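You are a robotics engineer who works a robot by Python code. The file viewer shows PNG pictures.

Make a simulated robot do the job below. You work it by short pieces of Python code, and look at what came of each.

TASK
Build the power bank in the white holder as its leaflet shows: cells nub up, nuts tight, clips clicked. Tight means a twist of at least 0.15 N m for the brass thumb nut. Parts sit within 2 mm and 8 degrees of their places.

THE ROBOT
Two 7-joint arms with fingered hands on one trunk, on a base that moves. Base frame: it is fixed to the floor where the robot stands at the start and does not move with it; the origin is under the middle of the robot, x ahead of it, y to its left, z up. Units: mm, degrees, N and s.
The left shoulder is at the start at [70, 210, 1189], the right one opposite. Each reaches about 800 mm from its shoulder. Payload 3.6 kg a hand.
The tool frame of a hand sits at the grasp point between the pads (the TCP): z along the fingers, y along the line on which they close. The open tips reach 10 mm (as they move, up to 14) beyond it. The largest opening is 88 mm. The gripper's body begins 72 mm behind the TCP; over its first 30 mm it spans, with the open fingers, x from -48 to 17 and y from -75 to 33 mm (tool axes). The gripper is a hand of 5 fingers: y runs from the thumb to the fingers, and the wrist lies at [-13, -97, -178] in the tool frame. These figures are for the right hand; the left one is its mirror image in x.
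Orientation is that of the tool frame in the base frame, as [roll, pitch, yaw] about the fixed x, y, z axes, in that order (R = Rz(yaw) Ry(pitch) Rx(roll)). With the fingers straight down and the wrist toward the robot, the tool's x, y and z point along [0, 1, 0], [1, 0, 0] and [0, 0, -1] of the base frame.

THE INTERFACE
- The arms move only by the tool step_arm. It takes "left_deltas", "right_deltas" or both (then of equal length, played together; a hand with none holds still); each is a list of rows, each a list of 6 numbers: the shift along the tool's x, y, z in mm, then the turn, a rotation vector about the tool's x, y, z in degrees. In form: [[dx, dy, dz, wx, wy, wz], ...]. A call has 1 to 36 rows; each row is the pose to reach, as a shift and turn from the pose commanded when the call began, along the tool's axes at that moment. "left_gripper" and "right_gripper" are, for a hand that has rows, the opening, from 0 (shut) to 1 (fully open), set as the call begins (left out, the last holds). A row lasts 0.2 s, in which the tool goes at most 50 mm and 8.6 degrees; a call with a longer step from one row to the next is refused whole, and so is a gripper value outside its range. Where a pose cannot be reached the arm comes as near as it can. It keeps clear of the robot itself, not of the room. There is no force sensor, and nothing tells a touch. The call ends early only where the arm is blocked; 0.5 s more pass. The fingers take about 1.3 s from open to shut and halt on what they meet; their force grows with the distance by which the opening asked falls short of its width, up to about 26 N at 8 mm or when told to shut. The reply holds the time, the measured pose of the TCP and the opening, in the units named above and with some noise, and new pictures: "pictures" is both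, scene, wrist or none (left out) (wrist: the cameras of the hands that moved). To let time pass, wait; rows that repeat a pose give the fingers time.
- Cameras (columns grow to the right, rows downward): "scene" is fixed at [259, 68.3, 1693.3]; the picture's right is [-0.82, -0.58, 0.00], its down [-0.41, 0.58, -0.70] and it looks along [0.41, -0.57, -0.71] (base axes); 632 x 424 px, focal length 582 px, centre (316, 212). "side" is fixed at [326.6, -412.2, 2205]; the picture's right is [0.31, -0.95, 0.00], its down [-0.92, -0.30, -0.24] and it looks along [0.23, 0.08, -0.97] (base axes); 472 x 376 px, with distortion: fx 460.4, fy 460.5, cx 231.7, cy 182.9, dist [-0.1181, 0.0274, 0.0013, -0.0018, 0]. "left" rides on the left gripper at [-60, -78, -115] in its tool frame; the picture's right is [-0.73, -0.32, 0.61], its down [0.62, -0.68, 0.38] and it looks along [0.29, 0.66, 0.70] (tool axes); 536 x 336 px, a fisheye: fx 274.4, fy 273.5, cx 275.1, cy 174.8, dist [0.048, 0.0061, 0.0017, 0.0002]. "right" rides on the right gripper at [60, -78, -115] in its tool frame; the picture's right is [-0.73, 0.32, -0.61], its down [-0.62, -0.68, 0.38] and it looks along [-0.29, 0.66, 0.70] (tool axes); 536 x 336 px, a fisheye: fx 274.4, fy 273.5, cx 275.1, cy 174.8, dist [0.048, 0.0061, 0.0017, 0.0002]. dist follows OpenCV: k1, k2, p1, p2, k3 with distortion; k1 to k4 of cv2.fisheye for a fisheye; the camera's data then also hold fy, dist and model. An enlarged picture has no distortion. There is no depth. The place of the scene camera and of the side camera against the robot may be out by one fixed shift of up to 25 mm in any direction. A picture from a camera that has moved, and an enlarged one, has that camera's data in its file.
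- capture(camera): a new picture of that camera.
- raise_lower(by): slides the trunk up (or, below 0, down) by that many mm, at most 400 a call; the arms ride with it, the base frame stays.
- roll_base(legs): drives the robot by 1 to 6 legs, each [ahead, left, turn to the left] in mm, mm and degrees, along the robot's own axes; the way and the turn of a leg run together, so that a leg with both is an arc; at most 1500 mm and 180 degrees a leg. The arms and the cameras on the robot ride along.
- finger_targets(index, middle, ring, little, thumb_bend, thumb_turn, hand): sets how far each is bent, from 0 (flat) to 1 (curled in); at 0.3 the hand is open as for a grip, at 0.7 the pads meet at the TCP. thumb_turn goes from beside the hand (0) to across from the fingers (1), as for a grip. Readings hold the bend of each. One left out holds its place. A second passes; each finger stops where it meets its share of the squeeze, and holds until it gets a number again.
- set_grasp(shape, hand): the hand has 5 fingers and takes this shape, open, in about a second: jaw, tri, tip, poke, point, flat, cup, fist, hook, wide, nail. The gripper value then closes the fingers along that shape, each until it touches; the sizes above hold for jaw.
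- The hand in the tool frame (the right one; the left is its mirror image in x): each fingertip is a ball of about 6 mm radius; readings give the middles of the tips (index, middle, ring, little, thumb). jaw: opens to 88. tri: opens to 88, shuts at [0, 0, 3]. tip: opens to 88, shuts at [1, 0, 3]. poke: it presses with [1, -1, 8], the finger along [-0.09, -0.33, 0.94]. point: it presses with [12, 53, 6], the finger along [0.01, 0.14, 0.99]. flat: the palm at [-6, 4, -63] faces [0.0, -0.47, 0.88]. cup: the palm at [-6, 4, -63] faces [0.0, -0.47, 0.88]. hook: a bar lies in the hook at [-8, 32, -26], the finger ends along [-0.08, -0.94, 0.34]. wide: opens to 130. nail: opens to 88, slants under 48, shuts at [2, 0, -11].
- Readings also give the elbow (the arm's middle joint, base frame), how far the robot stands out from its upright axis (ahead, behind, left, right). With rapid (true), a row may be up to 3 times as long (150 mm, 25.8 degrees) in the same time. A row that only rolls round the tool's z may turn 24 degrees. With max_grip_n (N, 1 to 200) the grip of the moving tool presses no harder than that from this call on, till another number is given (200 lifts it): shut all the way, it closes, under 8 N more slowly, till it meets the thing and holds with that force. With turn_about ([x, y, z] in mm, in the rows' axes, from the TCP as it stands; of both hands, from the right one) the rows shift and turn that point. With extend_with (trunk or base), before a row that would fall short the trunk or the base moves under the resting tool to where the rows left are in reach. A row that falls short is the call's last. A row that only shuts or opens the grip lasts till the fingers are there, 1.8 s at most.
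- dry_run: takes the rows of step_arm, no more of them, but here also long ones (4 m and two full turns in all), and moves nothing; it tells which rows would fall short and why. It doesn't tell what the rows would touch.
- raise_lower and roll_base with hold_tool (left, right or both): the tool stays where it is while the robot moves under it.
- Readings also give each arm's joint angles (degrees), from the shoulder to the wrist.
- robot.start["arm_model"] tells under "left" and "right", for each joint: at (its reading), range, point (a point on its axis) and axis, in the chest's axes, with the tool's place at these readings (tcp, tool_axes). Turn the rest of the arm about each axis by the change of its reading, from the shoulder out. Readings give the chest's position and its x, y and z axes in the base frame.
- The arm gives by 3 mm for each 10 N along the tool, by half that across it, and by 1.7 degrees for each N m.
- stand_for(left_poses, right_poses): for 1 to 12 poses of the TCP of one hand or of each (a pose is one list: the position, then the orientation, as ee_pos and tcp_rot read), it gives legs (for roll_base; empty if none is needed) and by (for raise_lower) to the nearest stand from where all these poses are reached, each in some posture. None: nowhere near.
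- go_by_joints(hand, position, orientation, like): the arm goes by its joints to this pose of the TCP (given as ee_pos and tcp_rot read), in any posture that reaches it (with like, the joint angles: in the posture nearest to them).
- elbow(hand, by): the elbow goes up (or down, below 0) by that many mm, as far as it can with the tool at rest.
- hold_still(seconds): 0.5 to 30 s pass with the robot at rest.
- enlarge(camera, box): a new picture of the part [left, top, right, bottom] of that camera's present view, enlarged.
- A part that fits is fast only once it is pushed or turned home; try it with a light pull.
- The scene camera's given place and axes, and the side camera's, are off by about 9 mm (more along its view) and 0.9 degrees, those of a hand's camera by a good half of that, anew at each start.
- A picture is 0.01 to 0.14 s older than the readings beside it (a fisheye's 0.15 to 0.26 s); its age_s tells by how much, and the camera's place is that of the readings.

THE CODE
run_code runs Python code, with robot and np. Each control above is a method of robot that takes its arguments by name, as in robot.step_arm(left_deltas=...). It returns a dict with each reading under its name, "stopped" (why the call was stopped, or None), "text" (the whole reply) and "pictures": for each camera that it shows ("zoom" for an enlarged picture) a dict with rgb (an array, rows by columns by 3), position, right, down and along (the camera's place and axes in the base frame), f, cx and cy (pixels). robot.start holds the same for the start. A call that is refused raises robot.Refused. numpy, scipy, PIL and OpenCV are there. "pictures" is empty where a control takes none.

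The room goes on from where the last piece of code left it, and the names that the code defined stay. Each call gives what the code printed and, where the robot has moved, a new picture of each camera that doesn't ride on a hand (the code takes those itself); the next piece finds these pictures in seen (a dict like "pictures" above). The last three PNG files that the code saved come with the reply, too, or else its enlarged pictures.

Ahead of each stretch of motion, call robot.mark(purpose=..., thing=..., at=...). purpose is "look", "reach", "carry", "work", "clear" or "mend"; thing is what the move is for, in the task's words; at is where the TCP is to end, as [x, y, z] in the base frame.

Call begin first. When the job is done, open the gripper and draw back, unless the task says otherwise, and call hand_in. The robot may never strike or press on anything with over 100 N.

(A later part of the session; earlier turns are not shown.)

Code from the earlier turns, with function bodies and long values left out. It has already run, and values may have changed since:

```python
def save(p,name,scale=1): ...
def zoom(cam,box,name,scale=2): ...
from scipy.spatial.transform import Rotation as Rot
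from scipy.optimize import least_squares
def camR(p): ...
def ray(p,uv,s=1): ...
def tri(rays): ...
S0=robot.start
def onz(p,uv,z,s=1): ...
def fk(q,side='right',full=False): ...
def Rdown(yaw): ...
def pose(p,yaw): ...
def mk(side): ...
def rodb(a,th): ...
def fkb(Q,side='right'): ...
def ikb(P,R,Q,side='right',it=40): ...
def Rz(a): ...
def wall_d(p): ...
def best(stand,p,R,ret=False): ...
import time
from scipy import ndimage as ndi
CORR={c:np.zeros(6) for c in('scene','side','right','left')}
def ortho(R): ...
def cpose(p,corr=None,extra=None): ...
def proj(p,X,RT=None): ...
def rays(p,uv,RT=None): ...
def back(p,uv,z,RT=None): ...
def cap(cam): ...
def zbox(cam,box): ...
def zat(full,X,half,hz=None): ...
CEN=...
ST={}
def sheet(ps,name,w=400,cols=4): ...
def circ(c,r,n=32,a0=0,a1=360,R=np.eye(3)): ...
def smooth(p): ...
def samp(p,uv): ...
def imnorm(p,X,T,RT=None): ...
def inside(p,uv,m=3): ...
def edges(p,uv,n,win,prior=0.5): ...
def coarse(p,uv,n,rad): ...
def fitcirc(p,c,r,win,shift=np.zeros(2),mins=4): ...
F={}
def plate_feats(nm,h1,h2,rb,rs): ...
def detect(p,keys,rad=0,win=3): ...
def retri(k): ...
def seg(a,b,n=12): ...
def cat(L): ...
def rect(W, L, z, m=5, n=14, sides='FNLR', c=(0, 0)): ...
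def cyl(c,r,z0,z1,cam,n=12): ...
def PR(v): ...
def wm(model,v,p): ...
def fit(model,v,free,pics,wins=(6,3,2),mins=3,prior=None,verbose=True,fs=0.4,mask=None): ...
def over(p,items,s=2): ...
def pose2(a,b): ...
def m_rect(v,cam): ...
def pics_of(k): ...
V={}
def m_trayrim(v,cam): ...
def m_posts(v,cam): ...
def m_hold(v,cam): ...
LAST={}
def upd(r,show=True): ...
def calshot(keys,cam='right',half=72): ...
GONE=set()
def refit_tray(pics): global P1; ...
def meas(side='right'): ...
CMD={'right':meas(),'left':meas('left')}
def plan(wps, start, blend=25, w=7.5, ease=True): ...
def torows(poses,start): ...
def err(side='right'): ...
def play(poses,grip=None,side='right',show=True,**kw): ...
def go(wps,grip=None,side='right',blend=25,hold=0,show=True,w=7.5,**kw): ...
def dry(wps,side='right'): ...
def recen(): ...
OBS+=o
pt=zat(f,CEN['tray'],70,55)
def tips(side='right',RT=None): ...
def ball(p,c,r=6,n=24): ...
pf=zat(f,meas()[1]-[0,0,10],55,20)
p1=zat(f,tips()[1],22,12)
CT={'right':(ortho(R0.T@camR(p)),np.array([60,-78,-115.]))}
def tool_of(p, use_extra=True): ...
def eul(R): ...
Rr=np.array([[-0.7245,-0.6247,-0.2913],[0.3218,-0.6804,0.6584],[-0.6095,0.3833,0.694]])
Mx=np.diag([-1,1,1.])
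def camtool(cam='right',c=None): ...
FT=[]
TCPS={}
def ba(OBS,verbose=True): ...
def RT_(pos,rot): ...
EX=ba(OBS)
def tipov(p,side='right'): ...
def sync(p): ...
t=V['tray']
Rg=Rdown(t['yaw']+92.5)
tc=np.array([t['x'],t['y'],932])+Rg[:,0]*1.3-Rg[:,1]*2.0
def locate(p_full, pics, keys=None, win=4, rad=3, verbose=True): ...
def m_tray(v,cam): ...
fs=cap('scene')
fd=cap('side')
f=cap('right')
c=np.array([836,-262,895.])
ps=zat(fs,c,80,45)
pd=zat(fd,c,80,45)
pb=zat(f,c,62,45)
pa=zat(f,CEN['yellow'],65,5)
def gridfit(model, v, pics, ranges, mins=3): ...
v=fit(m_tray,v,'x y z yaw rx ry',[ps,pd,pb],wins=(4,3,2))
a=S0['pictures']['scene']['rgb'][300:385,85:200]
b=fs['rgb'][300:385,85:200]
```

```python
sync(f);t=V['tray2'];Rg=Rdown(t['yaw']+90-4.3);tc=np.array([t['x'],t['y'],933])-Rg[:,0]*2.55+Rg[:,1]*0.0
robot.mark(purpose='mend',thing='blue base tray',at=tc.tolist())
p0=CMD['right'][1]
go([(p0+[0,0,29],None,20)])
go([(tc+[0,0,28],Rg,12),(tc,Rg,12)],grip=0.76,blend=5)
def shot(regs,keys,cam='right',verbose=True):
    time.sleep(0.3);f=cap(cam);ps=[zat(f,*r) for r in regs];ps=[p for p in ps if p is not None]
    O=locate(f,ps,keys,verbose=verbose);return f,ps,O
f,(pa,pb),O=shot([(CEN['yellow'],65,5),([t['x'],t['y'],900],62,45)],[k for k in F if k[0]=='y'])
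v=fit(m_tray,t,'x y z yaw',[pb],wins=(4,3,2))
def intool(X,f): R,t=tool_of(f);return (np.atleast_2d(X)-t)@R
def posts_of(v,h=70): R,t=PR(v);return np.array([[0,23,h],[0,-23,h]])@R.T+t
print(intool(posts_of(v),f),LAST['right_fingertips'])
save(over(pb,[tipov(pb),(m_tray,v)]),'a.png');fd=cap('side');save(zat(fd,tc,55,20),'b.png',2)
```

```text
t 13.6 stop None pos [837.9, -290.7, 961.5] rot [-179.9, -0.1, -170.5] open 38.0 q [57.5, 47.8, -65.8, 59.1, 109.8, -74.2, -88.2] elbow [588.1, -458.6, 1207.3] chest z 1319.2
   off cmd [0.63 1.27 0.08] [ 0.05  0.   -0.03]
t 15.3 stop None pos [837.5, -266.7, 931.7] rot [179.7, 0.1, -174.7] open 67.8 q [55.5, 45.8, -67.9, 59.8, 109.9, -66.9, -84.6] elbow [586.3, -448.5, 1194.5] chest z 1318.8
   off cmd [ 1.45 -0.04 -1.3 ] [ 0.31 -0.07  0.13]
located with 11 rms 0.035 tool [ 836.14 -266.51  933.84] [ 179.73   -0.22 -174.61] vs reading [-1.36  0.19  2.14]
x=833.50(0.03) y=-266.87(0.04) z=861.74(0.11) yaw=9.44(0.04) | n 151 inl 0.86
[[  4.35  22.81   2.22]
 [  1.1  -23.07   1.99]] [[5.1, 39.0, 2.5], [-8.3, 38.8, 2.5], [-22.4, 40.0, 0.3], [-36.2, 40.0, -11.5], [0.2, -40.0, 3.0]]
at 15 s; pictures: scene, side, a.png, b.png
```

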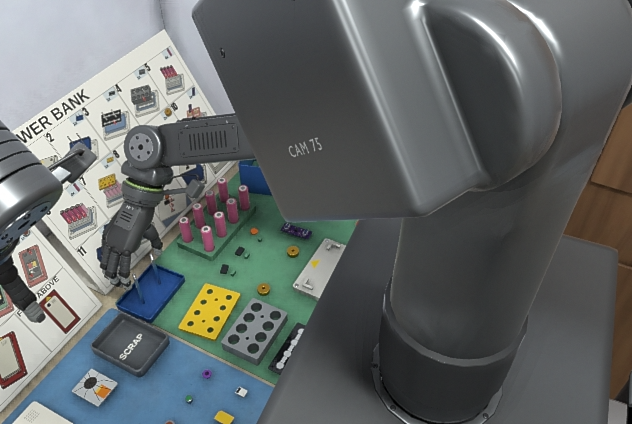

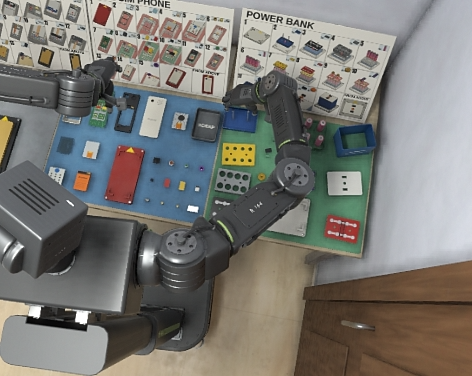

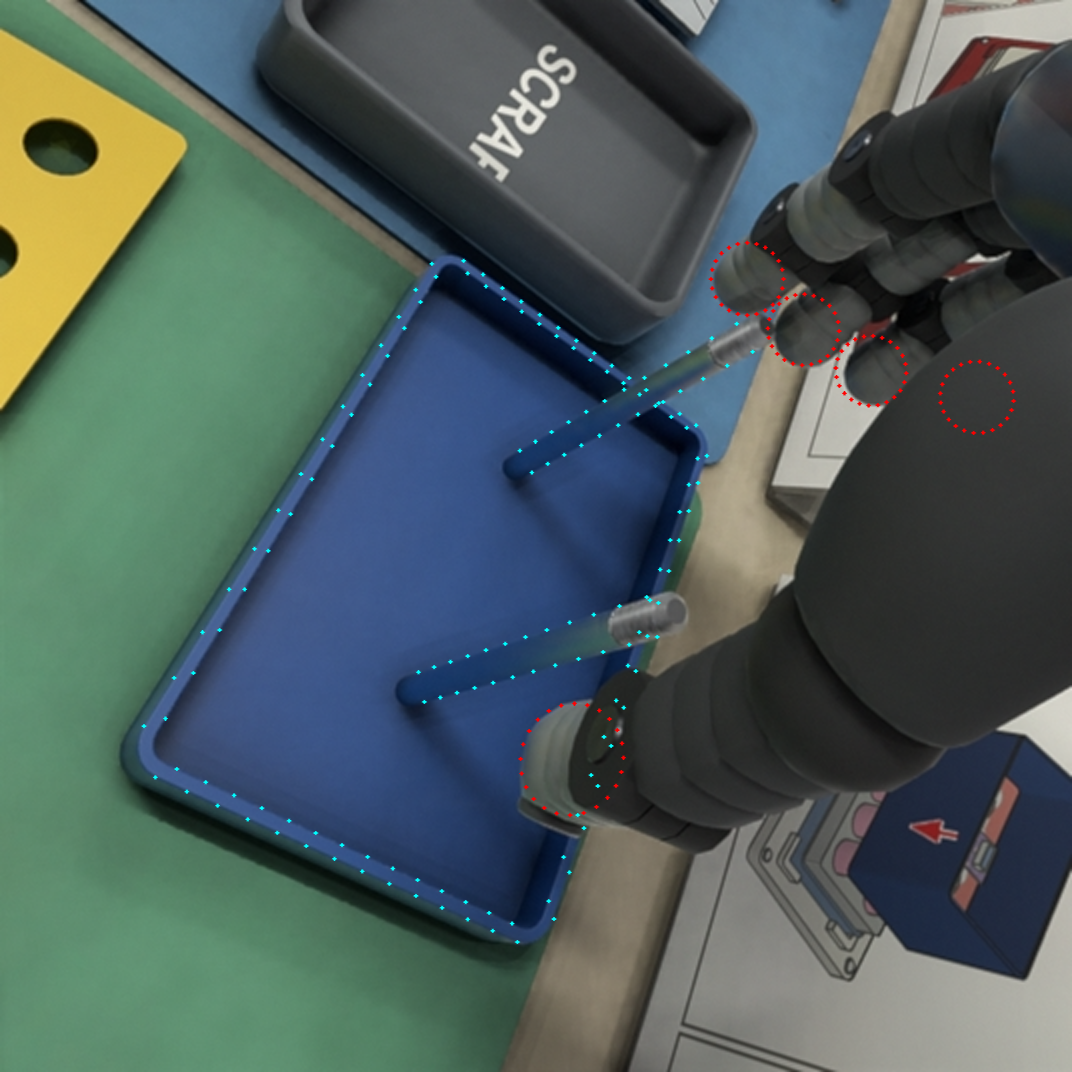

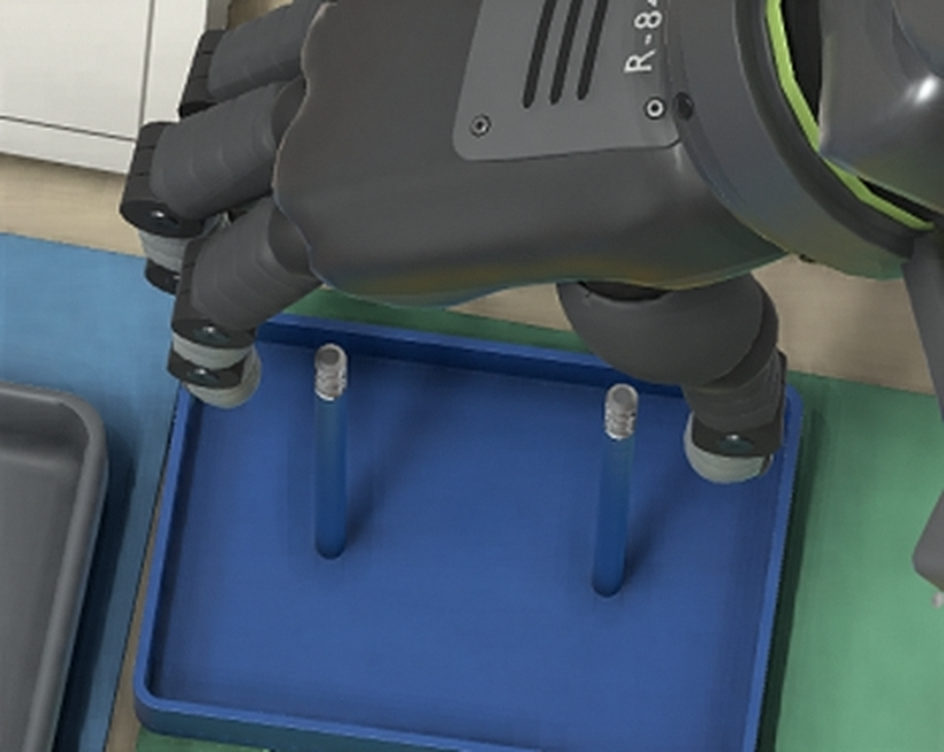

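```python
sync(f)
go([(CMD['right'][1],None,10)],grip=0.45,max_grip_n=7)
print(LAST['right_fingertips'],LAST['right_bend'])
f,(pa,pb),O=shot([(CEN['yellow'],65,5),([t['x'],t['y'],900],62,45)],[k for k in F if k[0]=='y'])
v=fit(m_tray,v,'x y z yaw rx ry',[pb],wins=(6,4,3,2))
print(intool(posts_of(v),f))
save(over(pb,[tipov(pb),(m_tray,v)]),'a.png');fd=cap('side');save(zat(fd,tc,55,20),'b.png',2)
```

```text
t 16.7 stop None pos [837.6, -266.8, 931.6] rot [179.8, 0.1, -174.7] open 42.4 q [55.5, 45.8, -67.9, 59.9, 109.9, -66.9, -84.6] elbow [586.3, -448.5, 1194.5] chest z 1318.8
   off cmd [ 1.46 -0.29 -2.24] [-0.04 -0.32 -0.09]
[[6.7, 29.4, 2.9], [-8.9, 23.3, 3.0], [-22.9, 21.1, 0.0], [-34.9, 23.2, -10.1], [-0.8, -29.5, 3.2]] [0.49, 0.55, 0.56, 0.57, 0.51, 1.0]
located with 11 rms 0.021 tool [ 836.28 -266.53  932.22] [ 179.83   -0.05 -174.62] vs reading [-1.32  0.27  0.62]
x=832.32(0.09) y=-267.12(0.09) z=863.49(0.17) yaw=10.33(0.08) rx=0.77(0.14) ry=0.86(0.17) | n 126 inl 0.72
[[  4.85  21.85  -1.49]
 [  0.89 -23.98  -1.02]]
at 17 s; pictures: scene, side, a.png, b.png
```

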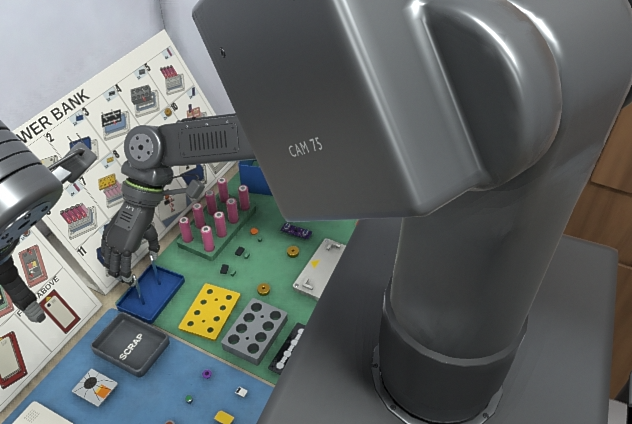

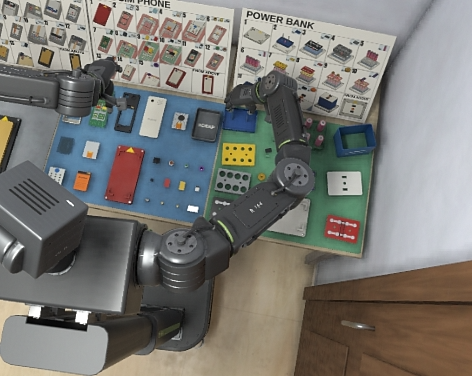

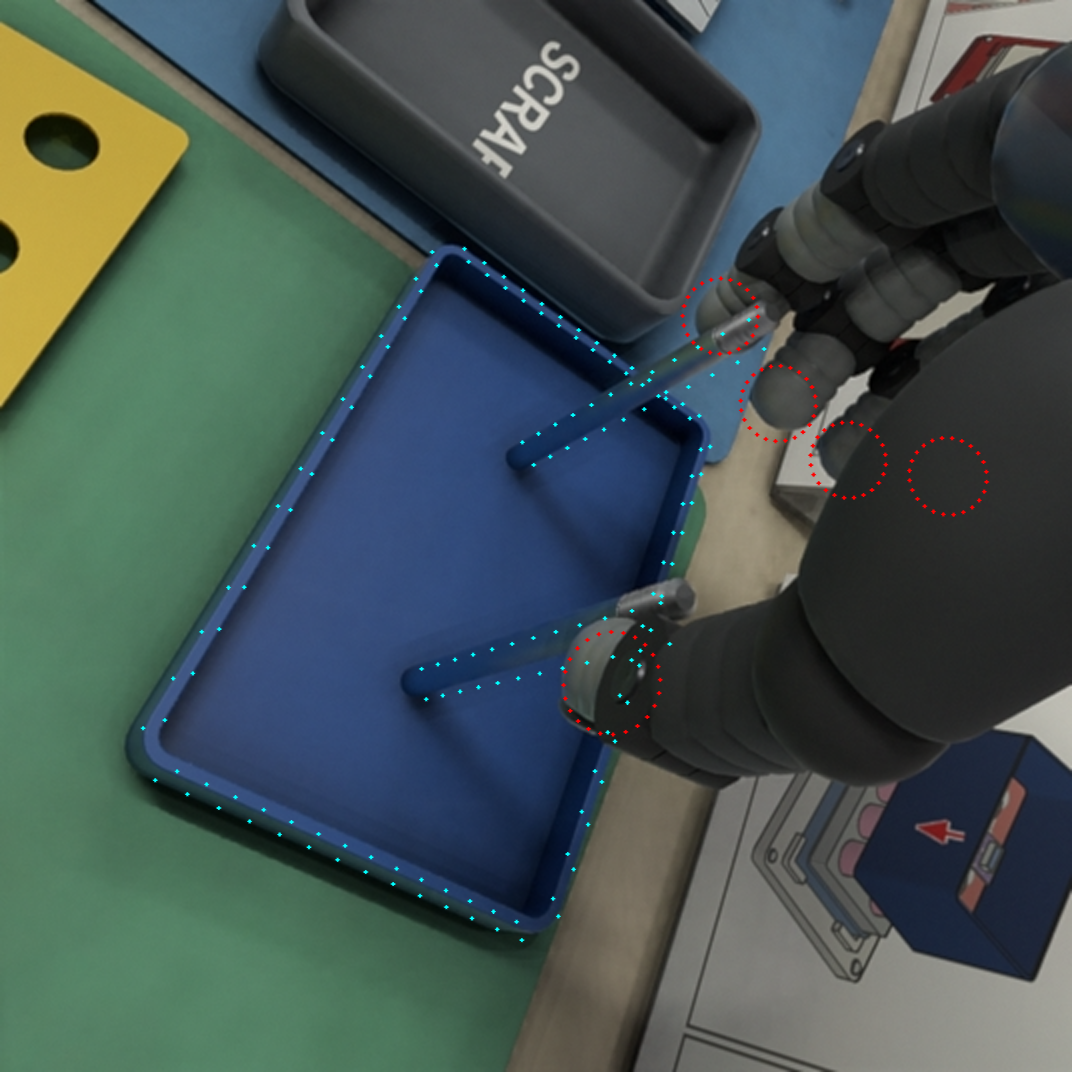

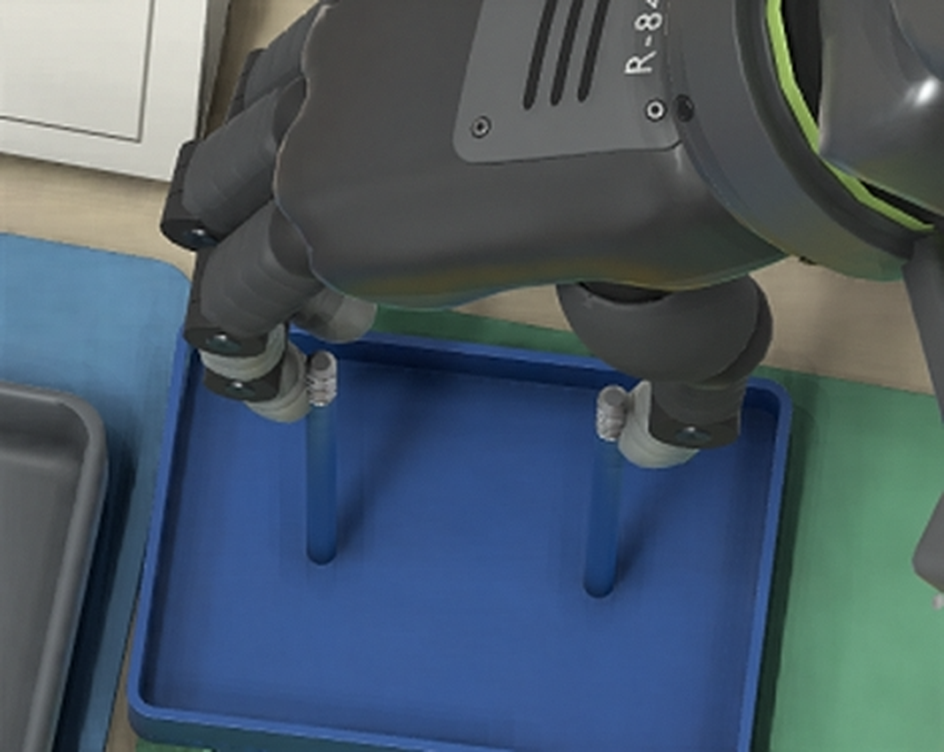

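```python
sync(f)
robot.mark(purpose='carry',thing='blue base tray',at=[595,-482,943])
p0=CMD['right'][1]
go([(p0+[0,0,12],None,8),(p0+[-12,-3,42],None,16)],blend=6,hold=1)
print(LAST['right_fingertips'])
f,(pa,pb),O=shot([(CEN['yellow'],65,5),([v['x']-12,v['y']-3,940],62,45)],[k for k in F if k[0]=='y'])
w=dict(v);w.update(x=v['x']-12,y=v['y']-3,z=862.4+42,rx=0,ry=0)
fs=cap('scene');ps=zat(fs,[w['x'],w['y'],930],75,45)
w=gridfit(m_tray,w,[pb,ps],dict(x=np.arange(-3,3.1,1.),y=np.arange(-3,3.1,1.),z=np.arange(-2,2.1,1.)))
w=fit(m_tray,w,'x y z yaw rx ry',[pb,ps],wins=(5,4,3,2))
print(intool(posts_of(w),f))
save(over(pb,[tipov(pb),(m_tray,w)]),'a.png');save(over(ps,[(m_tray,w)]),'b.png')
```

```text
t 18.2 stop None pos [825.7, -270.2, 975.8] rot [179.8, 0.2, -174.7] open 41.7 q [56.9, 51.8, -66.7, 70.5, 109.1, -68.2, -77.7] elbow [578.0, -477.0, 1210.3] chest z 1318.8
   off cmd [ 1.42 -0.67  1.58] [ 0.05 -0.25 -0.08]
[[6.7, 29.4, 2.9], [-8.9, 23.3, 3.0], [-23.0, 19.0, 0.1], [-34.9, 23.2, -10.1], [0.5, -28.6, 1.2]]
located with 11 rms 0.033 tool [ 824.43 -269.19  973.76] [ 179.96    0.32 -174.63] vs reading [-1.27  1.01 -2.04]
x=820.18(0.03) y=-269.13(0.03) z=904.57(0.04) yaw=10.42(0.04) rx=-0.24(0.04) ry=0.24(0.05) | n 304 inl 0.79
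[[  5.98  23.68  -0.73]
 [  1.93 -22.14  -0.93]]
at 18 s; pictures: scene, side, a.png, b.png
```

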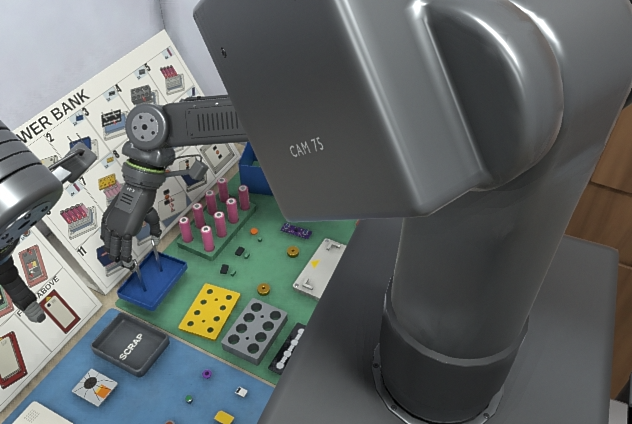

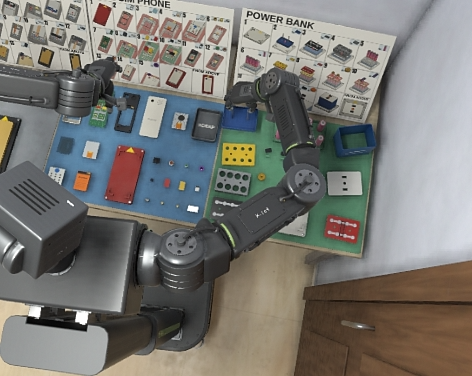

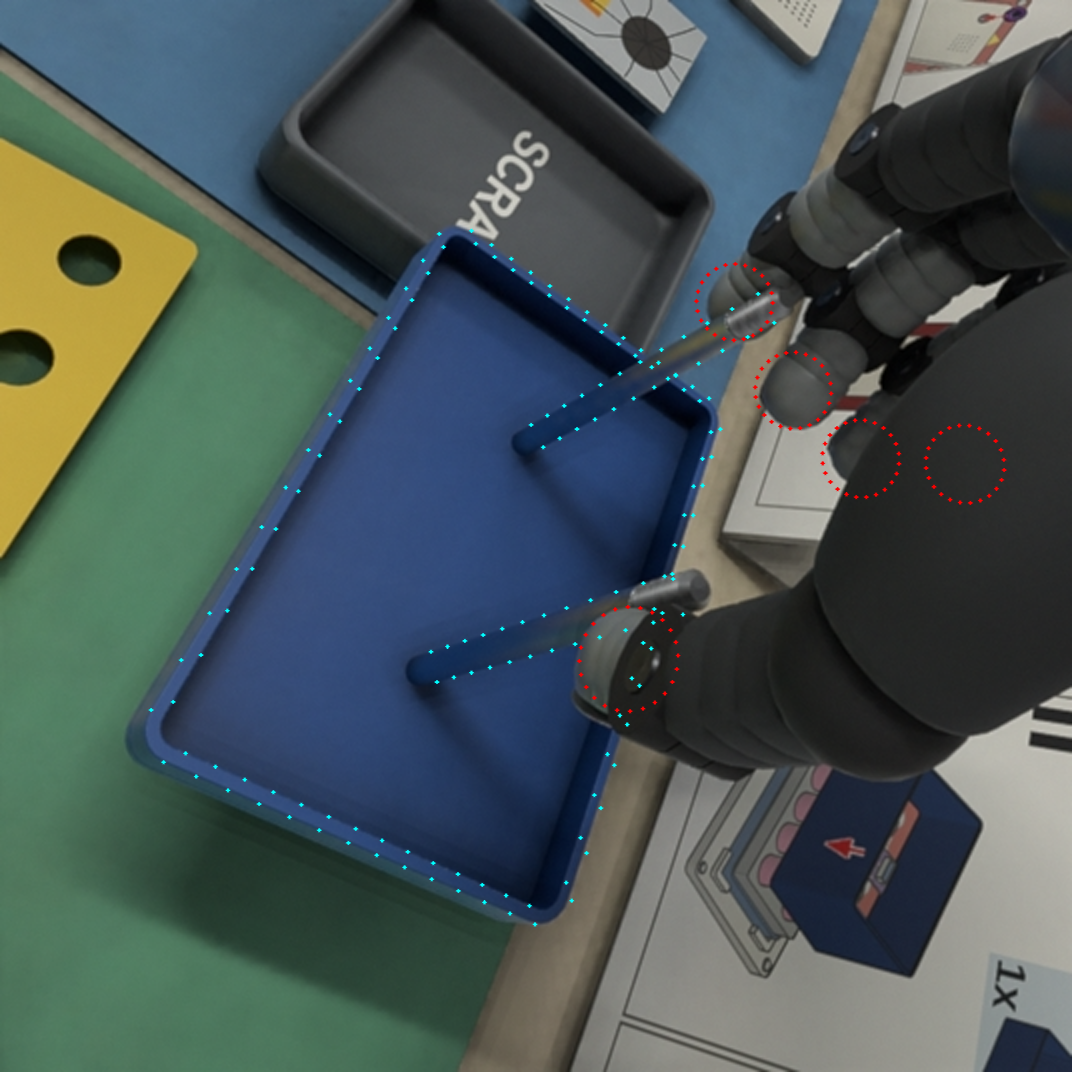

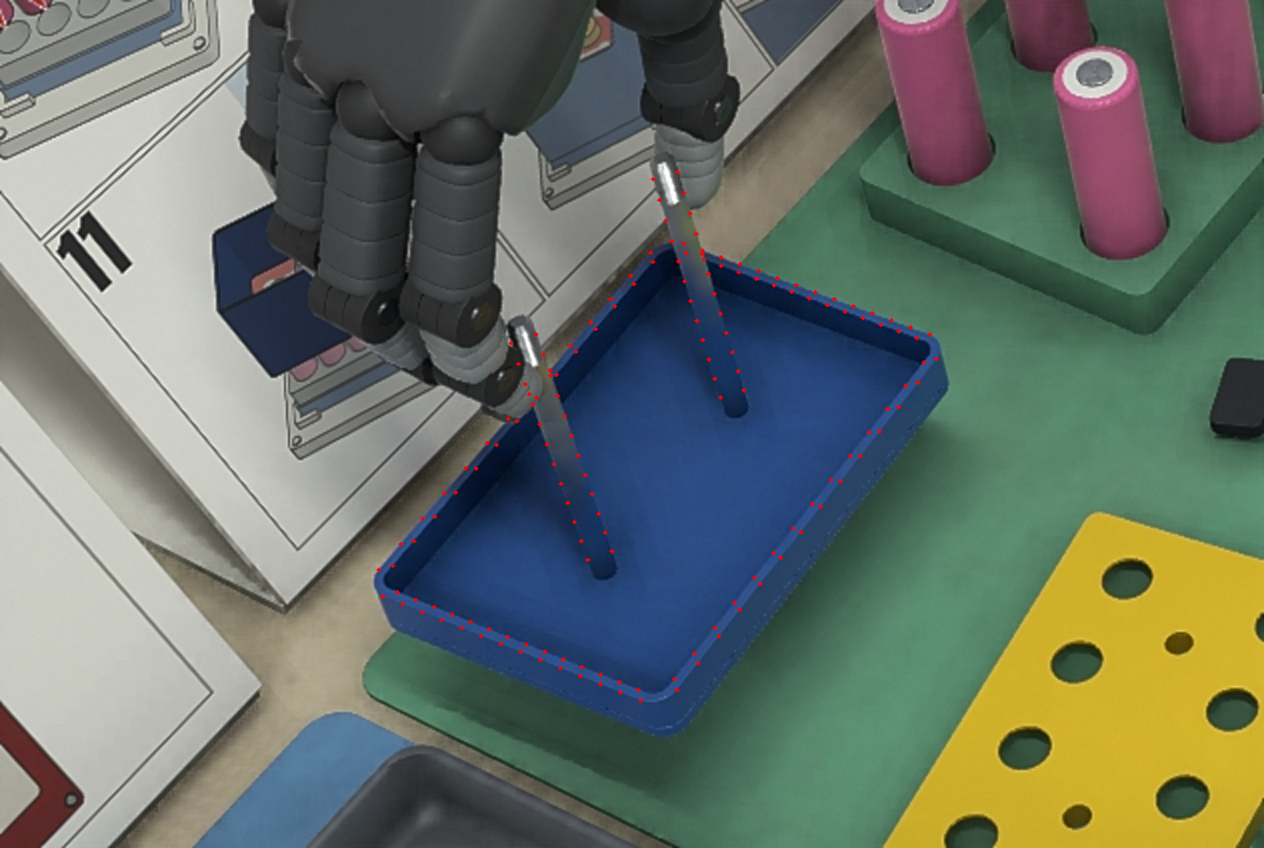

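```python
def refit_holder(pics):
    v=pose2((F['hFL'][0]+F['hNL'][0])/2,(F['hFR'][0]+F['hNR'][0])/2);v.update(W=72.8,L=102.9,h=4.45,t=4.45)
    return fit(m_hold,v,'x y yaw W L h t',pics,wins=(3,2))
V['holder']=H=refit_holder(pics_of('holder')[:3]+[ST['right2','holder'],ST['right3','holder']]);print(H)
def held(v,f):
    Rt,tt=tool_of(f);R,t=PR(v);return Rt.T@R,Rt.T@(t-tt)
def tool_for(hd,pos,yaw,rx=0,ry=0):
    R=Rot.from_euler('xyz',[rx,ry,yaw],degrees=True).as_matrix();Rt=R@hd[0].T;return np.array(pos,float)-Rt@hd[1],Rt
def part_now(hd,v,RT):
    R=RT[0]@hd[0];t=RT[0]@hd[1]+RT[1];e=eul(R);w=dict(v);w.update(x=t[0],y=t[1],z=t[2],rx=e[0],ry=e[1],yaw=e[2]);return w
w=fit(m_tray,w,'x y z yaw rx ry',[pb],wins=(3,2));hd=held(w,f);TR=w
sync(f);CMD['right'][1][2]+=0.8
P,Rg=tool_for(hd,[H['x'],H['y'],882],H['yaw']);print(P,eul(Rg))
go([([745,-315,978],None,35),(P+[0,0,22],Rg,35),(P,Rg,10)],blend=25,hold=2)
HK=['hFL','hFR','hNL','hNR','nut1','nut2']+[k for k in F if k[0]=='g']
f,(pa,pb),O=shot([([H['x'],H['y'],880],85,10),(CEN['grey'],65,5)],HK)
w=part_now(hd,TR,tool_of(f));w=gridfit(m_tray,w,[pa],dict(x=np.arange(-2,2.1,.5),y=np.arange(-2,2.1,.5)))
w=fit(m_tray,w,'x y z yaw rx ry',[pa],wins=(3,2,1.5));print([o[1] for o in O])
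save(over(pa,[(m_hold,H),(m_tray,w)]),'a.png')
```

```text
x=592.87(0.01) y=-482.32(0.02) yaw=7.04(0.01) W=73.04(0.03) L=103.08(0.03) h=4.40(0.03) t=4.48(0.02) | n 370 inl 1.00
{'x': 592.8740805471614, 'y': -482.31886559144624, 'z': np.float64(872.3507329007637), 'yaw': 7.038479255007073, 'W': 73.03675843782983, 'L': 103.07913631960409, 'h': 4.401844053010994, 't': 4.484615124885256}
x=820.11(0.05) y=-268.87(0.07) z=903.59(0.14) yaw=10.47(0.04) rx=-0.11(0.10) ry=0.64(0.12) | n 149 inl 0.86
[ 596.4  -483.12  952.21] [ 179.8     0.95 -178.06]
t 21.0 stop None pos [593.8, -485.0, 951.9] rot [179.6, 1.0, -178.0] open 41.5 q [32.8, 100.4, -79.7, 100.8, 144.3, -47.9, -118.2] elbow [407.9, -596.8, 1343.0] chest z 1317.1
   off cmd [-2.6  -1.88 -0.31] [ 0.2  -0.05  0.06]
located with 7 rms 0.032 tool [ 595.01 -484.8   952.3 ] [ 179.67    1.17 -178.18] vs reading [1.21 0.2  0.4 ]
x=592.05(0.06) y=-483.90(0.07) z=881.86(0.14) yaw=5.68(0.05) rx=0.08(0.10) ry=-1.14(0.09) | n 143 inl 0.83
['hFL', 'hFR', 'nut2', 'gN3', 'gN1', 'gN2', 'gN3']
at 21 s; pictures: scene, side, a.png
```

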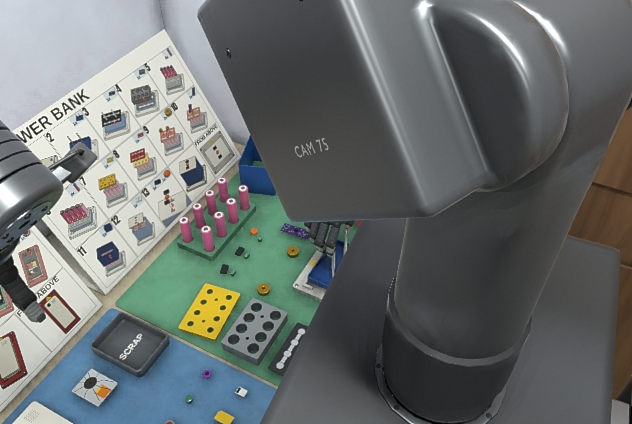

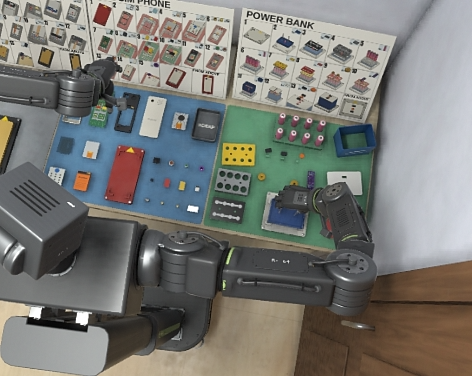

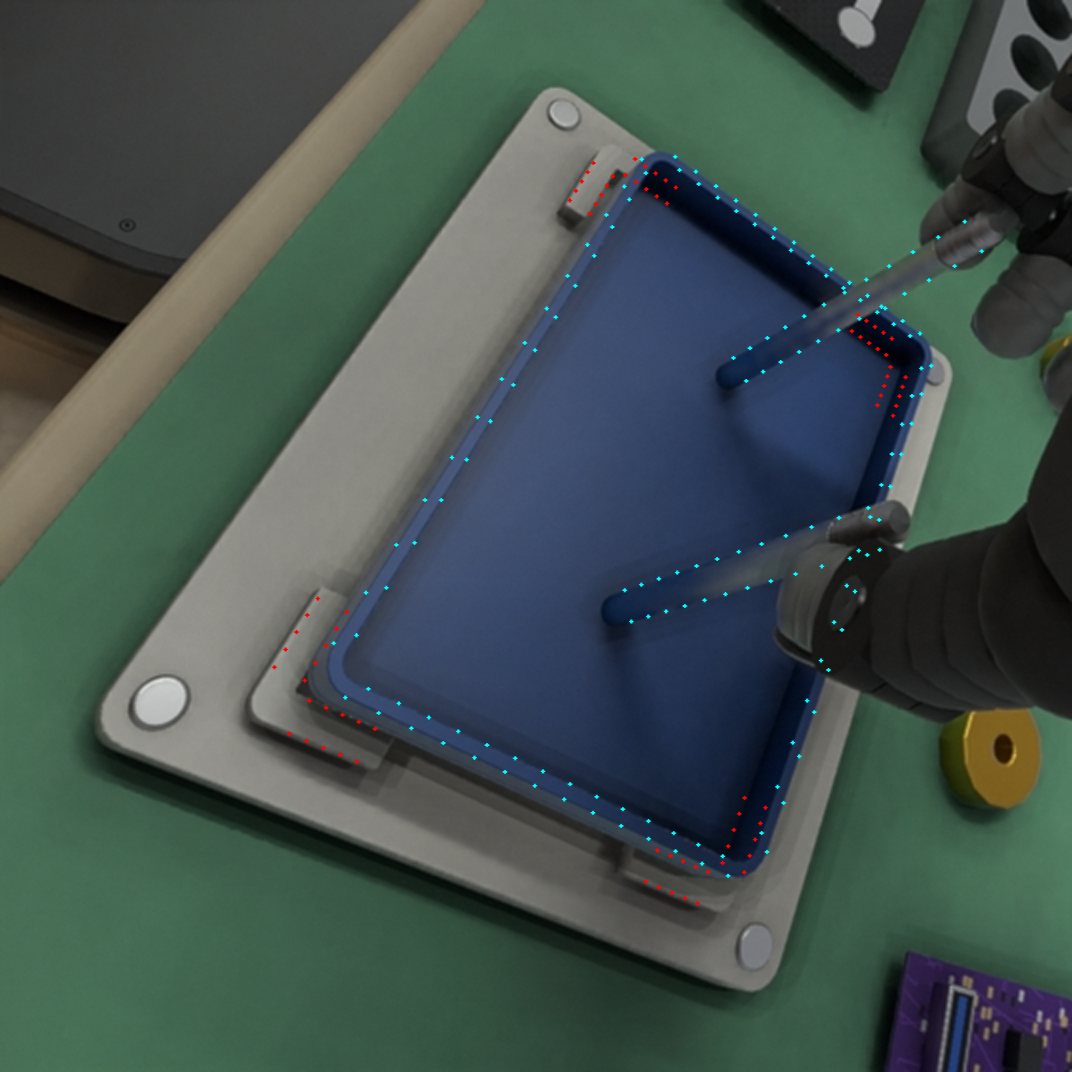

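```python
def m_hout(v,cam): return rect(v['W2'],v['L2'],v['z2'],m=8,n=20)
def m_hscr(v,cam): return cat([circ((sx*v['sx'],sy*v['sy'],v['zs']),v['rs'],16) for sx in(1,-1) for sy in(1,-1)])
HP=pics_of('holder')[:3]+[ST['right2','holder'],ST['right3','holder']]
H.update(W2=110,L2=126,z2=-0.4,sx=50,sy=58,zs=0,rs=3.6)
H=gridfit(m_hout,H,HP[:3],dict(W2=np.arange(-4,5,1.),L2=np.arange(-4,5,1.)))
H=fit(m_hout,H,'W2 L2 z2',HP,wins=(4,2));H=fit(m_hscr,H,'sx sy zs rs',HP,wins=(2,1.5))
def m_holder(v,cam): return cat([m_hold(v,cam),m_hout(v,cam),m_hscr(v,cam)])
def locate2(f,pics,items,wins=(5,3,2),verbose=True,mins=3,e0=None,mask=None):
    cam=f['cam'];Rt,tt=meas(cam);Rc,tc_=camtool(cam);e=np.zeros(6) if e0 is None else e0
    for win in wins:
        D=[]
        for p in pics:
            p['extra']=e;X,T=cat([wm(m,v,p) for m,v in items]);uv,n=imnorm(p,X,T);ed,st=edges(p,uv,n,win);ok=(st>mins)&inside(p,uv)
            if mask is not None: ok&=mask(p,uv)
            D.append((p,X[ok],ed[ok],n[ok]))
        fs_=max(0.5,win/4)
        def res(e):
            R,t=cpose(f,extra=e);r=np.concatenate([((proj(p,X,(R,t))-ed)*n).sum(1) for p,X,ed,n in D])/fs_;r=np.sign(r)*np.sqrt(np.log1p(r**2));Rw=R@Rc.T
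            return np.r_[r,e/np.r_[[0.0025]*3,[0.7]*3],Rot.from_matrix(Rw@Rt.T).as_rotvec()/0.0025,(t-Rw@tc_-tt)/0.7]
        s=least_squares(res,e,x_scale=np.r_[[0.003]*3,[0.5]*3]);e=s.x
    for p in list(pics)+[f]: p['extra']=e
    R,t=tool_of(f)
    if verbose: print('located n',len(s.fun)-12,'inl %.2f'%np.mean(np.abs(s.fun[:-12])<1),'tool',t,eul(R),'vs reading',t-tt)
locate2(f,[pa],[(m_holder,H)],e0=f['extra'],wins=(6,4,2,2))
w=fit(m_tray,w,'x y z yaw rx ry',[pa],wins=(3,2,1.5))
pz=zat(f,[H['x'],H['y'],895],58,25);pz['extra']=f['extra']
w=fit(m_tray,w,'x y z yaw rx ry',[pa,pz],wins=(3,2,1.5))
save(over(pa,[(m_holder,H),(m_tray,w)]),'a.png');save(over(pz,[(m_holder,H),(m_tray,w)]),'b.png')
```

```text
W2=112.15(0.03) L2=128.23(0.03) z2=-0.56(0.03) | n 359 inl 1.00
sx=50.07(0.02) sy=58.08(0.02) zs=-0.10(0.04) rs=3.63(0.01) | n 285 inl 0.92
located n 201 inl 0.64 tool [ 595.49 -484.44  951.99] [ 179.58    1.06 -178.05] vs reading [1.69 0.56 0.09]
x=592.39(0.06) y=-483.44(0.07) z=881.56(0.14) yaw=5.80(0.04) rx=0.18(0.10) ry=-1.04(0.09) | n 143 inl 0.85
x=592.35(0.04) y=-483.47(0.04) z=881.63(0.09) yaw=5.79(0.03) rx=0.17(0.07) ry=-1.04(0.06) | n 288 inl 0.89
at 21 s; pictures: a.png, b.png
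```

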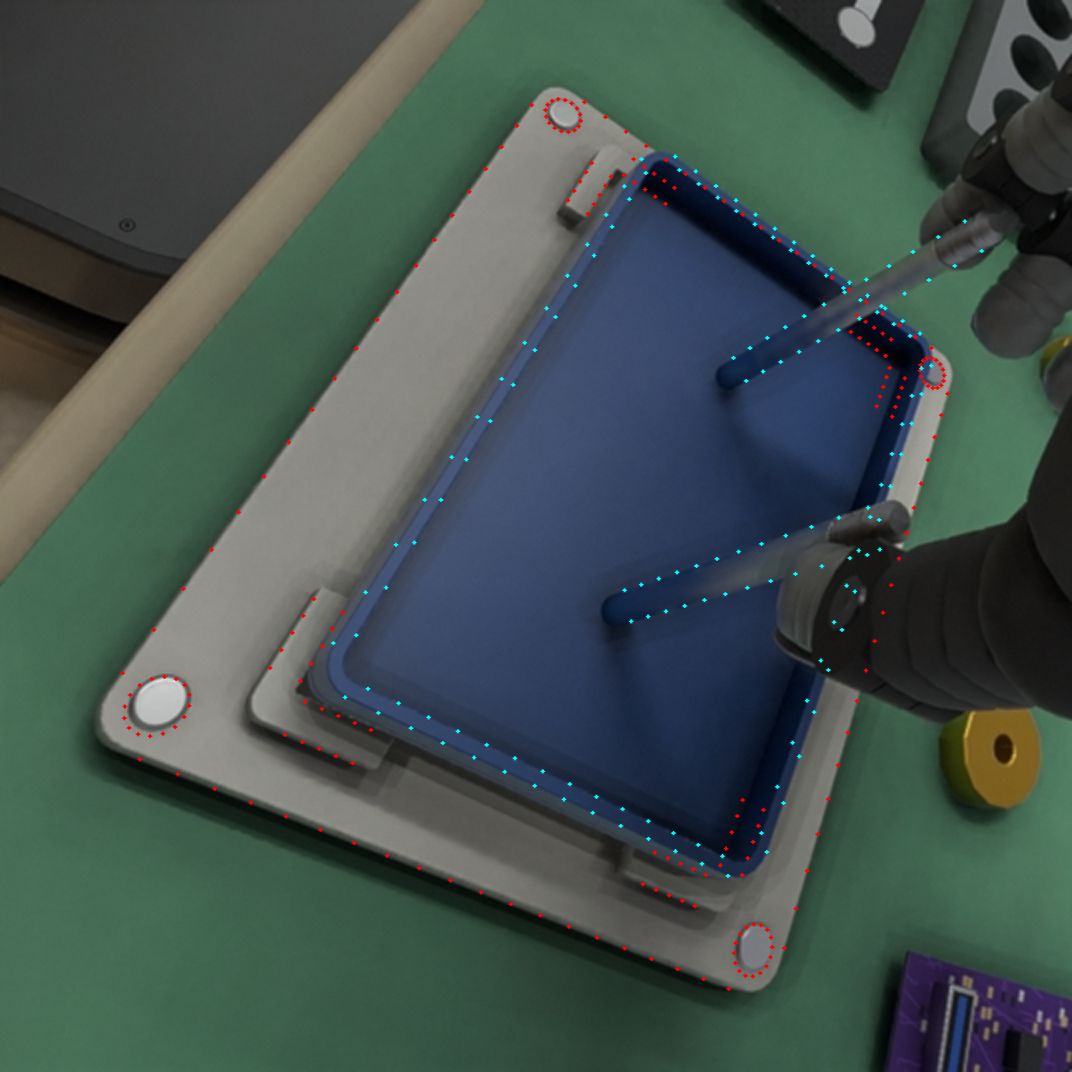

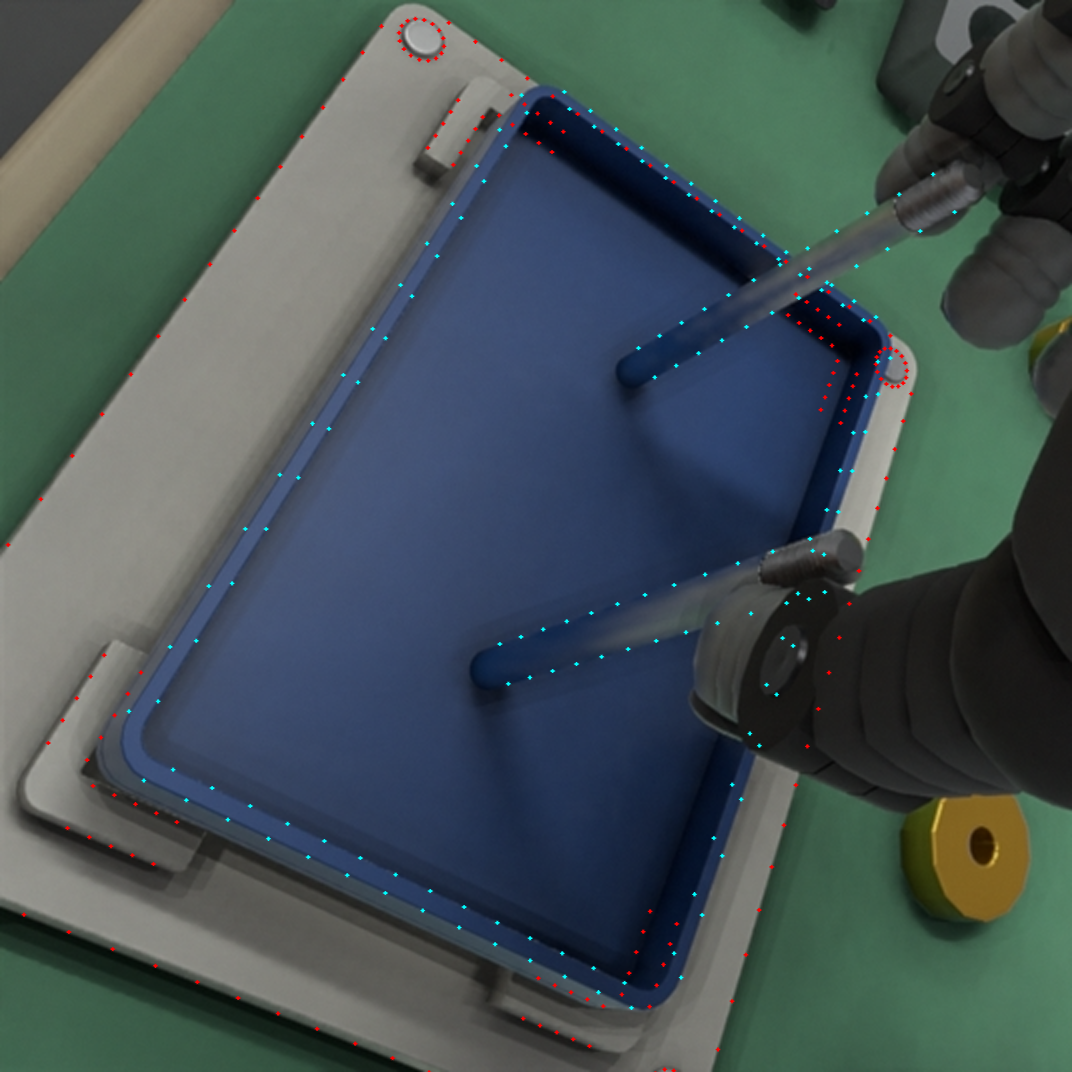

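```python
def hw(x,y,z=0): R,t=PR(H);return R@np.array([x,y,z])+t
zs=[zat(f,hw(sx*44,sy*55,2),17,5) for sx,sy in((-1,-1),(-1,1),(1,-1))]
for p in zs: p['extra']=f['extra']
sheet([over(p,[(m_holder,H),(m_tray,w)]) for p in zs],'a.png',640,3)
```

```text
at 21 s; pictures: a.png
```

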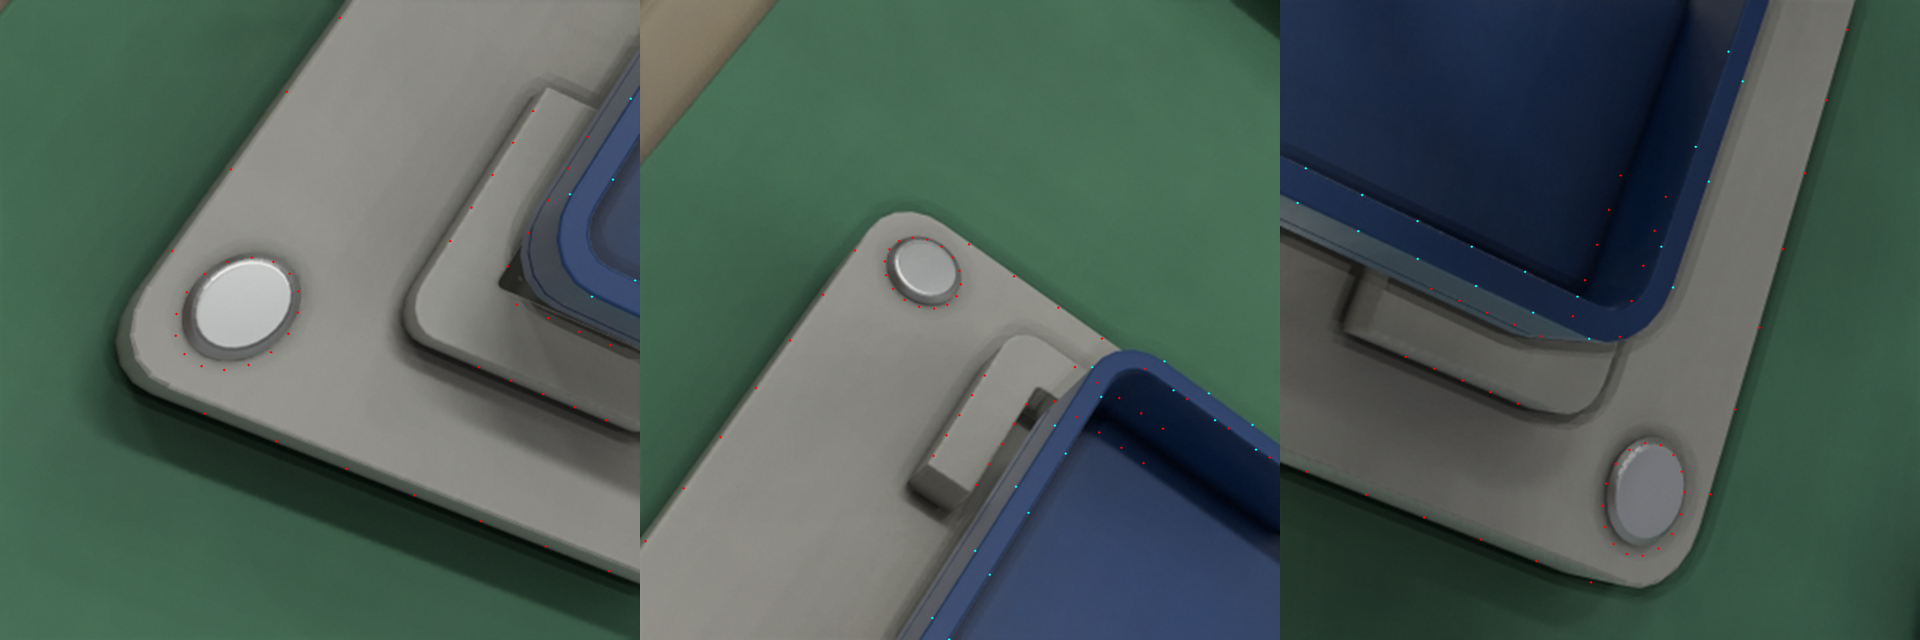

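```python
def edges(p,uv,n,win,prior=0.5,pol=None):
    s=np.arange(-win-1.5,win+1.51,0.5); pr=samp(p,uv[:,None]+s[None,:,None]*n[:,None])
    dg=pr[:,2:]-pr[:,:-2];g=np.linalg.norm(dg,axis=2); s=s[1:-1]
    if pol is not None:
        pol=np.broadcast_to(np.array(pol,float),(len(uv),3)) if np.ndim(pol)!=2 else pol
        has=np.linalg.norm(pol,axis=1)>0;gp=np.maximum((dg*pol[:,None]).sum(2),0)/np.maximum(np.linalg.norm(pol,axis=1),1e-9)[:,None]
        g=np.where(has[:,None],gp,g)
    pk=np.zeros_like(g,bool); pk[:,1:-1]=(g[:,1:-1]>=g[:,2:])&(g[:,1:-1]>=g[:,:-2])
    sc=np.sqrt(g)*pk*(1-prior*(s/(win+1))**2)[None]
    i=np.clip(sc.argmax(1),2,len(s)-3); k=np.arange(len(uv))
    a,b,c=g[k,i-2],g[k,i],g[k,i+2]; d=np.clip(0.5*(a-c)/np.minimum(a-2*b+c,-1e-6),-1,1)
    off=s[i]+d; st=b*pk[k,i]*inside(p,uv+off[:,None]*n)
    return uv+off[:,None]*n,st
X,T=circ(hw(50,58),3,8);uv,n=imnorm(pa,X,T);OUT=np.sign(((uv-uv.mean(0))*n).sum(1));print(OUT)
OUT=OUT[0]
# models may now return a third item: colour change (rgb) going to the right of the tangent seen from above = outward on a CCW curve
def withpol(c,pol): return c[0],c[1],np.tile(np.array(pol,float)*np.ones(3),(len(c[0]),1))
def cat(L): return np.concatenate([l[0] for l in L]),np.concatenate([l[1] for l in L]),np.concatenate([l[2] if len(l)>2 else np.zeros((len(l[0]),3)) for l in L])
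def wm(model,v,p):
    R,t=PR(v); cam=R.T@(cpose(p)[1]-t); X,T,Pl=cat([model(v,cam)]); return X@R.T+t,T@R.T,Pl*OUT
def rect(W,L,z,m=5,n=14,sides='FNLR',c=(0,0)):
    w,l=W/2,L/2;o=np.array([c[0],c[1],0]);S={'F':((w,-l+m,z),(w,l-m,z)),'N':((-w,l-m,z),(-w,-l+m,z)),'L':((w-m,l,z),(-w+m,l,z)),'R':((-w+m,-l,z),(w-m,-l,z))}
    return cat([seg(o+S[s][0],o+S[s][1],n) for s in sides])
def fit(model,v,free,pics,wins=(6,3,2),mins=3,prior=None,verbose=True,fs=0.4,mask=None):
    v=dict(v); free=free.split() if isinstance(free,str) else free
    for k in free: v.setdefault(k,0.)
    v0=dict(v)
    for win in wins:
        D=[]
        for p in pics:
            X,T,Pl=wm(model,v,p);uv,n=imnorm(p,X,T);e,st=edges(p,uv,n,win,pol=Pl);ok=(st>mins)&inside(p,uv)
            if mask is not None: ok&=mask(p,uv)
            D.append((p,e,n,ok,cpose(p)))
        xs=np.array([v[k] for k in free],float)
        def res(x):
            w=dict(v);w.update(zip(free,xs+x));o=[((proj(p,wm(model,w,p)[0],RT)-e)*n).sum(1)[ok] for p,e,n,ok,RT in D]
            o=np.concatenate(o)/max(fs,win/4);o=np.sign(o)*np.sqrt(np.log1p(o**2))
            if prior: o=np.r_[o,[(w[k]-(s[0] if isinstance(s,tuple) else v0[k]))/(s[1] if isinstance(s,tuple) else s) for k,s in prior.items()]]
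            return o
        s=least_squares(res,np.zeros(len(free)),max_nfev=30)
        v.update(zip(free,map(float,xs+s.x)))
    sd=np.sqrt(np.diag(np.linalg.pinv(s.jac.T@s.jac)))
    if verbose: print(' '.join(f'{k}={v[k]:.2f}({e:.2f})' for k,e in zip(free,sd)),'| n',len(s.fun),'inl %.2f'%np.mean(np.abs(s.fun)<1.1))
    return v
def gridfit(model,v,pics,ranges):
    import itertools
    bestv=None
    for vals in itertools.product(*ranges.values()):
        w=dict(v);[w.__setitem__(k,v.get(k,0)+d) for k,d in zip(ranges,vals)];sc=0
        for p in pics:
            if '_g' not in p:
                im=ndi.gaussian_filter(p['rgb'].astype(np.float32),(1.5,1.5,0));p['_g']=np.gradient(im,axis=(0,1))
            X,T,Pl=wm(model,w,p);uv,n=imnorm(p,X,T);ok=inside(p,uv);q=np.rint(uv[ok]).astype(int);gy,gx=p['_g']
            dg=gx[q[:,1],q[:,0]]*n[ok,:1]+gy[q[:,1],q[:,0]]*n[ok,1:];pn=np.linalg.norm(Pl[ok],axis=1)
            sc+=np.sqrt(np.where(pn>0,np.maximum((dg*Pl[ok]).sum(1),0)/np.maximum(pn,1e-9),np.linalg.norm(dg,axis=1))).sum()
        if bestv is None or sc>bestv[0]: bestv=(sc,w)
    return bestv[1]
def locate2(f,pics,items,wins=(5,3,2),verbose=True,mins=3,e0=None,mask=None):
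    cam=f['cam'];Rt,tt=meas(cam);Rc,tc_=camtool(cam)
    def pri(e):
        R,t=cpose(f,extra=e);Rw=R@Rc.T
        return np.r_[e/np.r_[[0.0025]*3,[0.7]*3],Rot.from_matrix(Rw@Rt.T).as_rotvec()/0.0025,(t-Rw@tc_-tt)/0.7]
    e=least_squares(pri,np.zeros(6),x_scale=np.r_[[0.003]*3,[0.5]*3]).x if e0 is None else e0
    for win in wins:
        D=[]
        for p in pics:
            p['extra']=e;X,T,Pl=cat([wm(m,v,p) for m,v in items]);uv,n=imnorm(p,X,T);wp=win*max(1,p['f']/700)
            ed,st=edges(p,uv,n,wp,pol=Pl);ok=(st>mins)&inside(p,uv)
            if mask is not None: ok&=mask(p,uv)
            D.append((p,X[ok],ed[ok],n[ok],max(0.5,wp/4)))
        def res(e):
            R,t=cpose(f,extra=e);r=np.concatenate([((proj(p,X,(R,t))-ed)*n).sum(1)/fs_ for p,X,ed,n,fs_ in D]);r=np.sign(r)*np.sqrt(np.log1p(r**2))
            return np.r_[r,pri(e)]
        s=least_squares(res,e,x_scale=np.r_[[0.003]*3,[0.5]*3]);e=s.x
    for p in list(pics)+[f]: p['extra']=e
    R,t=tool_of(f)
    if verbose: print('located n',len(s.fun)-12,'inl %.2f'%np.mean(np.abs(s.fun[:-12])<1),'tool',t,eul(R),'vs reading',t-tt)
def m_hscr(v,cam): return withpol(cat([circ((sx*v['sx'],sy*v['sy'],v['zs']),v['rs'],24) for sx in(1,-1) for sy in(1,-1)]),1)
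H=fit(m_hscr,H,'sx sy zs rs',HP,wins=(2,1.5))
locate2(f,zs,[(m_hscr,H)],wins=(6,3,2,1));pa['extra']=pz['extra']=f['extra']
w=fit(m_tray,w,'x y z yaw rx ry',[pa,pz],wins=(3,2,1.5))
sheet([over(p,[(m_holder,H),(m_tray,w)]) for p in zs],'a.png',640,3)
```

```text
[-1. -1. -1. -1. -1. -1. -1. -1.]
sx=50.07(0.01) sy=58.09(0.01) zs=-0.15(0.03) rs=3.66(0.01) | n 432 inl 0.92
located n 30 inl 0.43 tool [ 594.83 -484.71  951.55] [ 179.62    0.97 -178.13] vs reading [ 1.03  0.29 -0.35]
x=591.61(0.03) y=-483.78(0.04) z=881.20(0.09) yaw=5.72(0.03) rx=0.11(0.07) ry=-0.96(0.06) | n 285 inl 0.80
at 21 s; pictures: a.png
```

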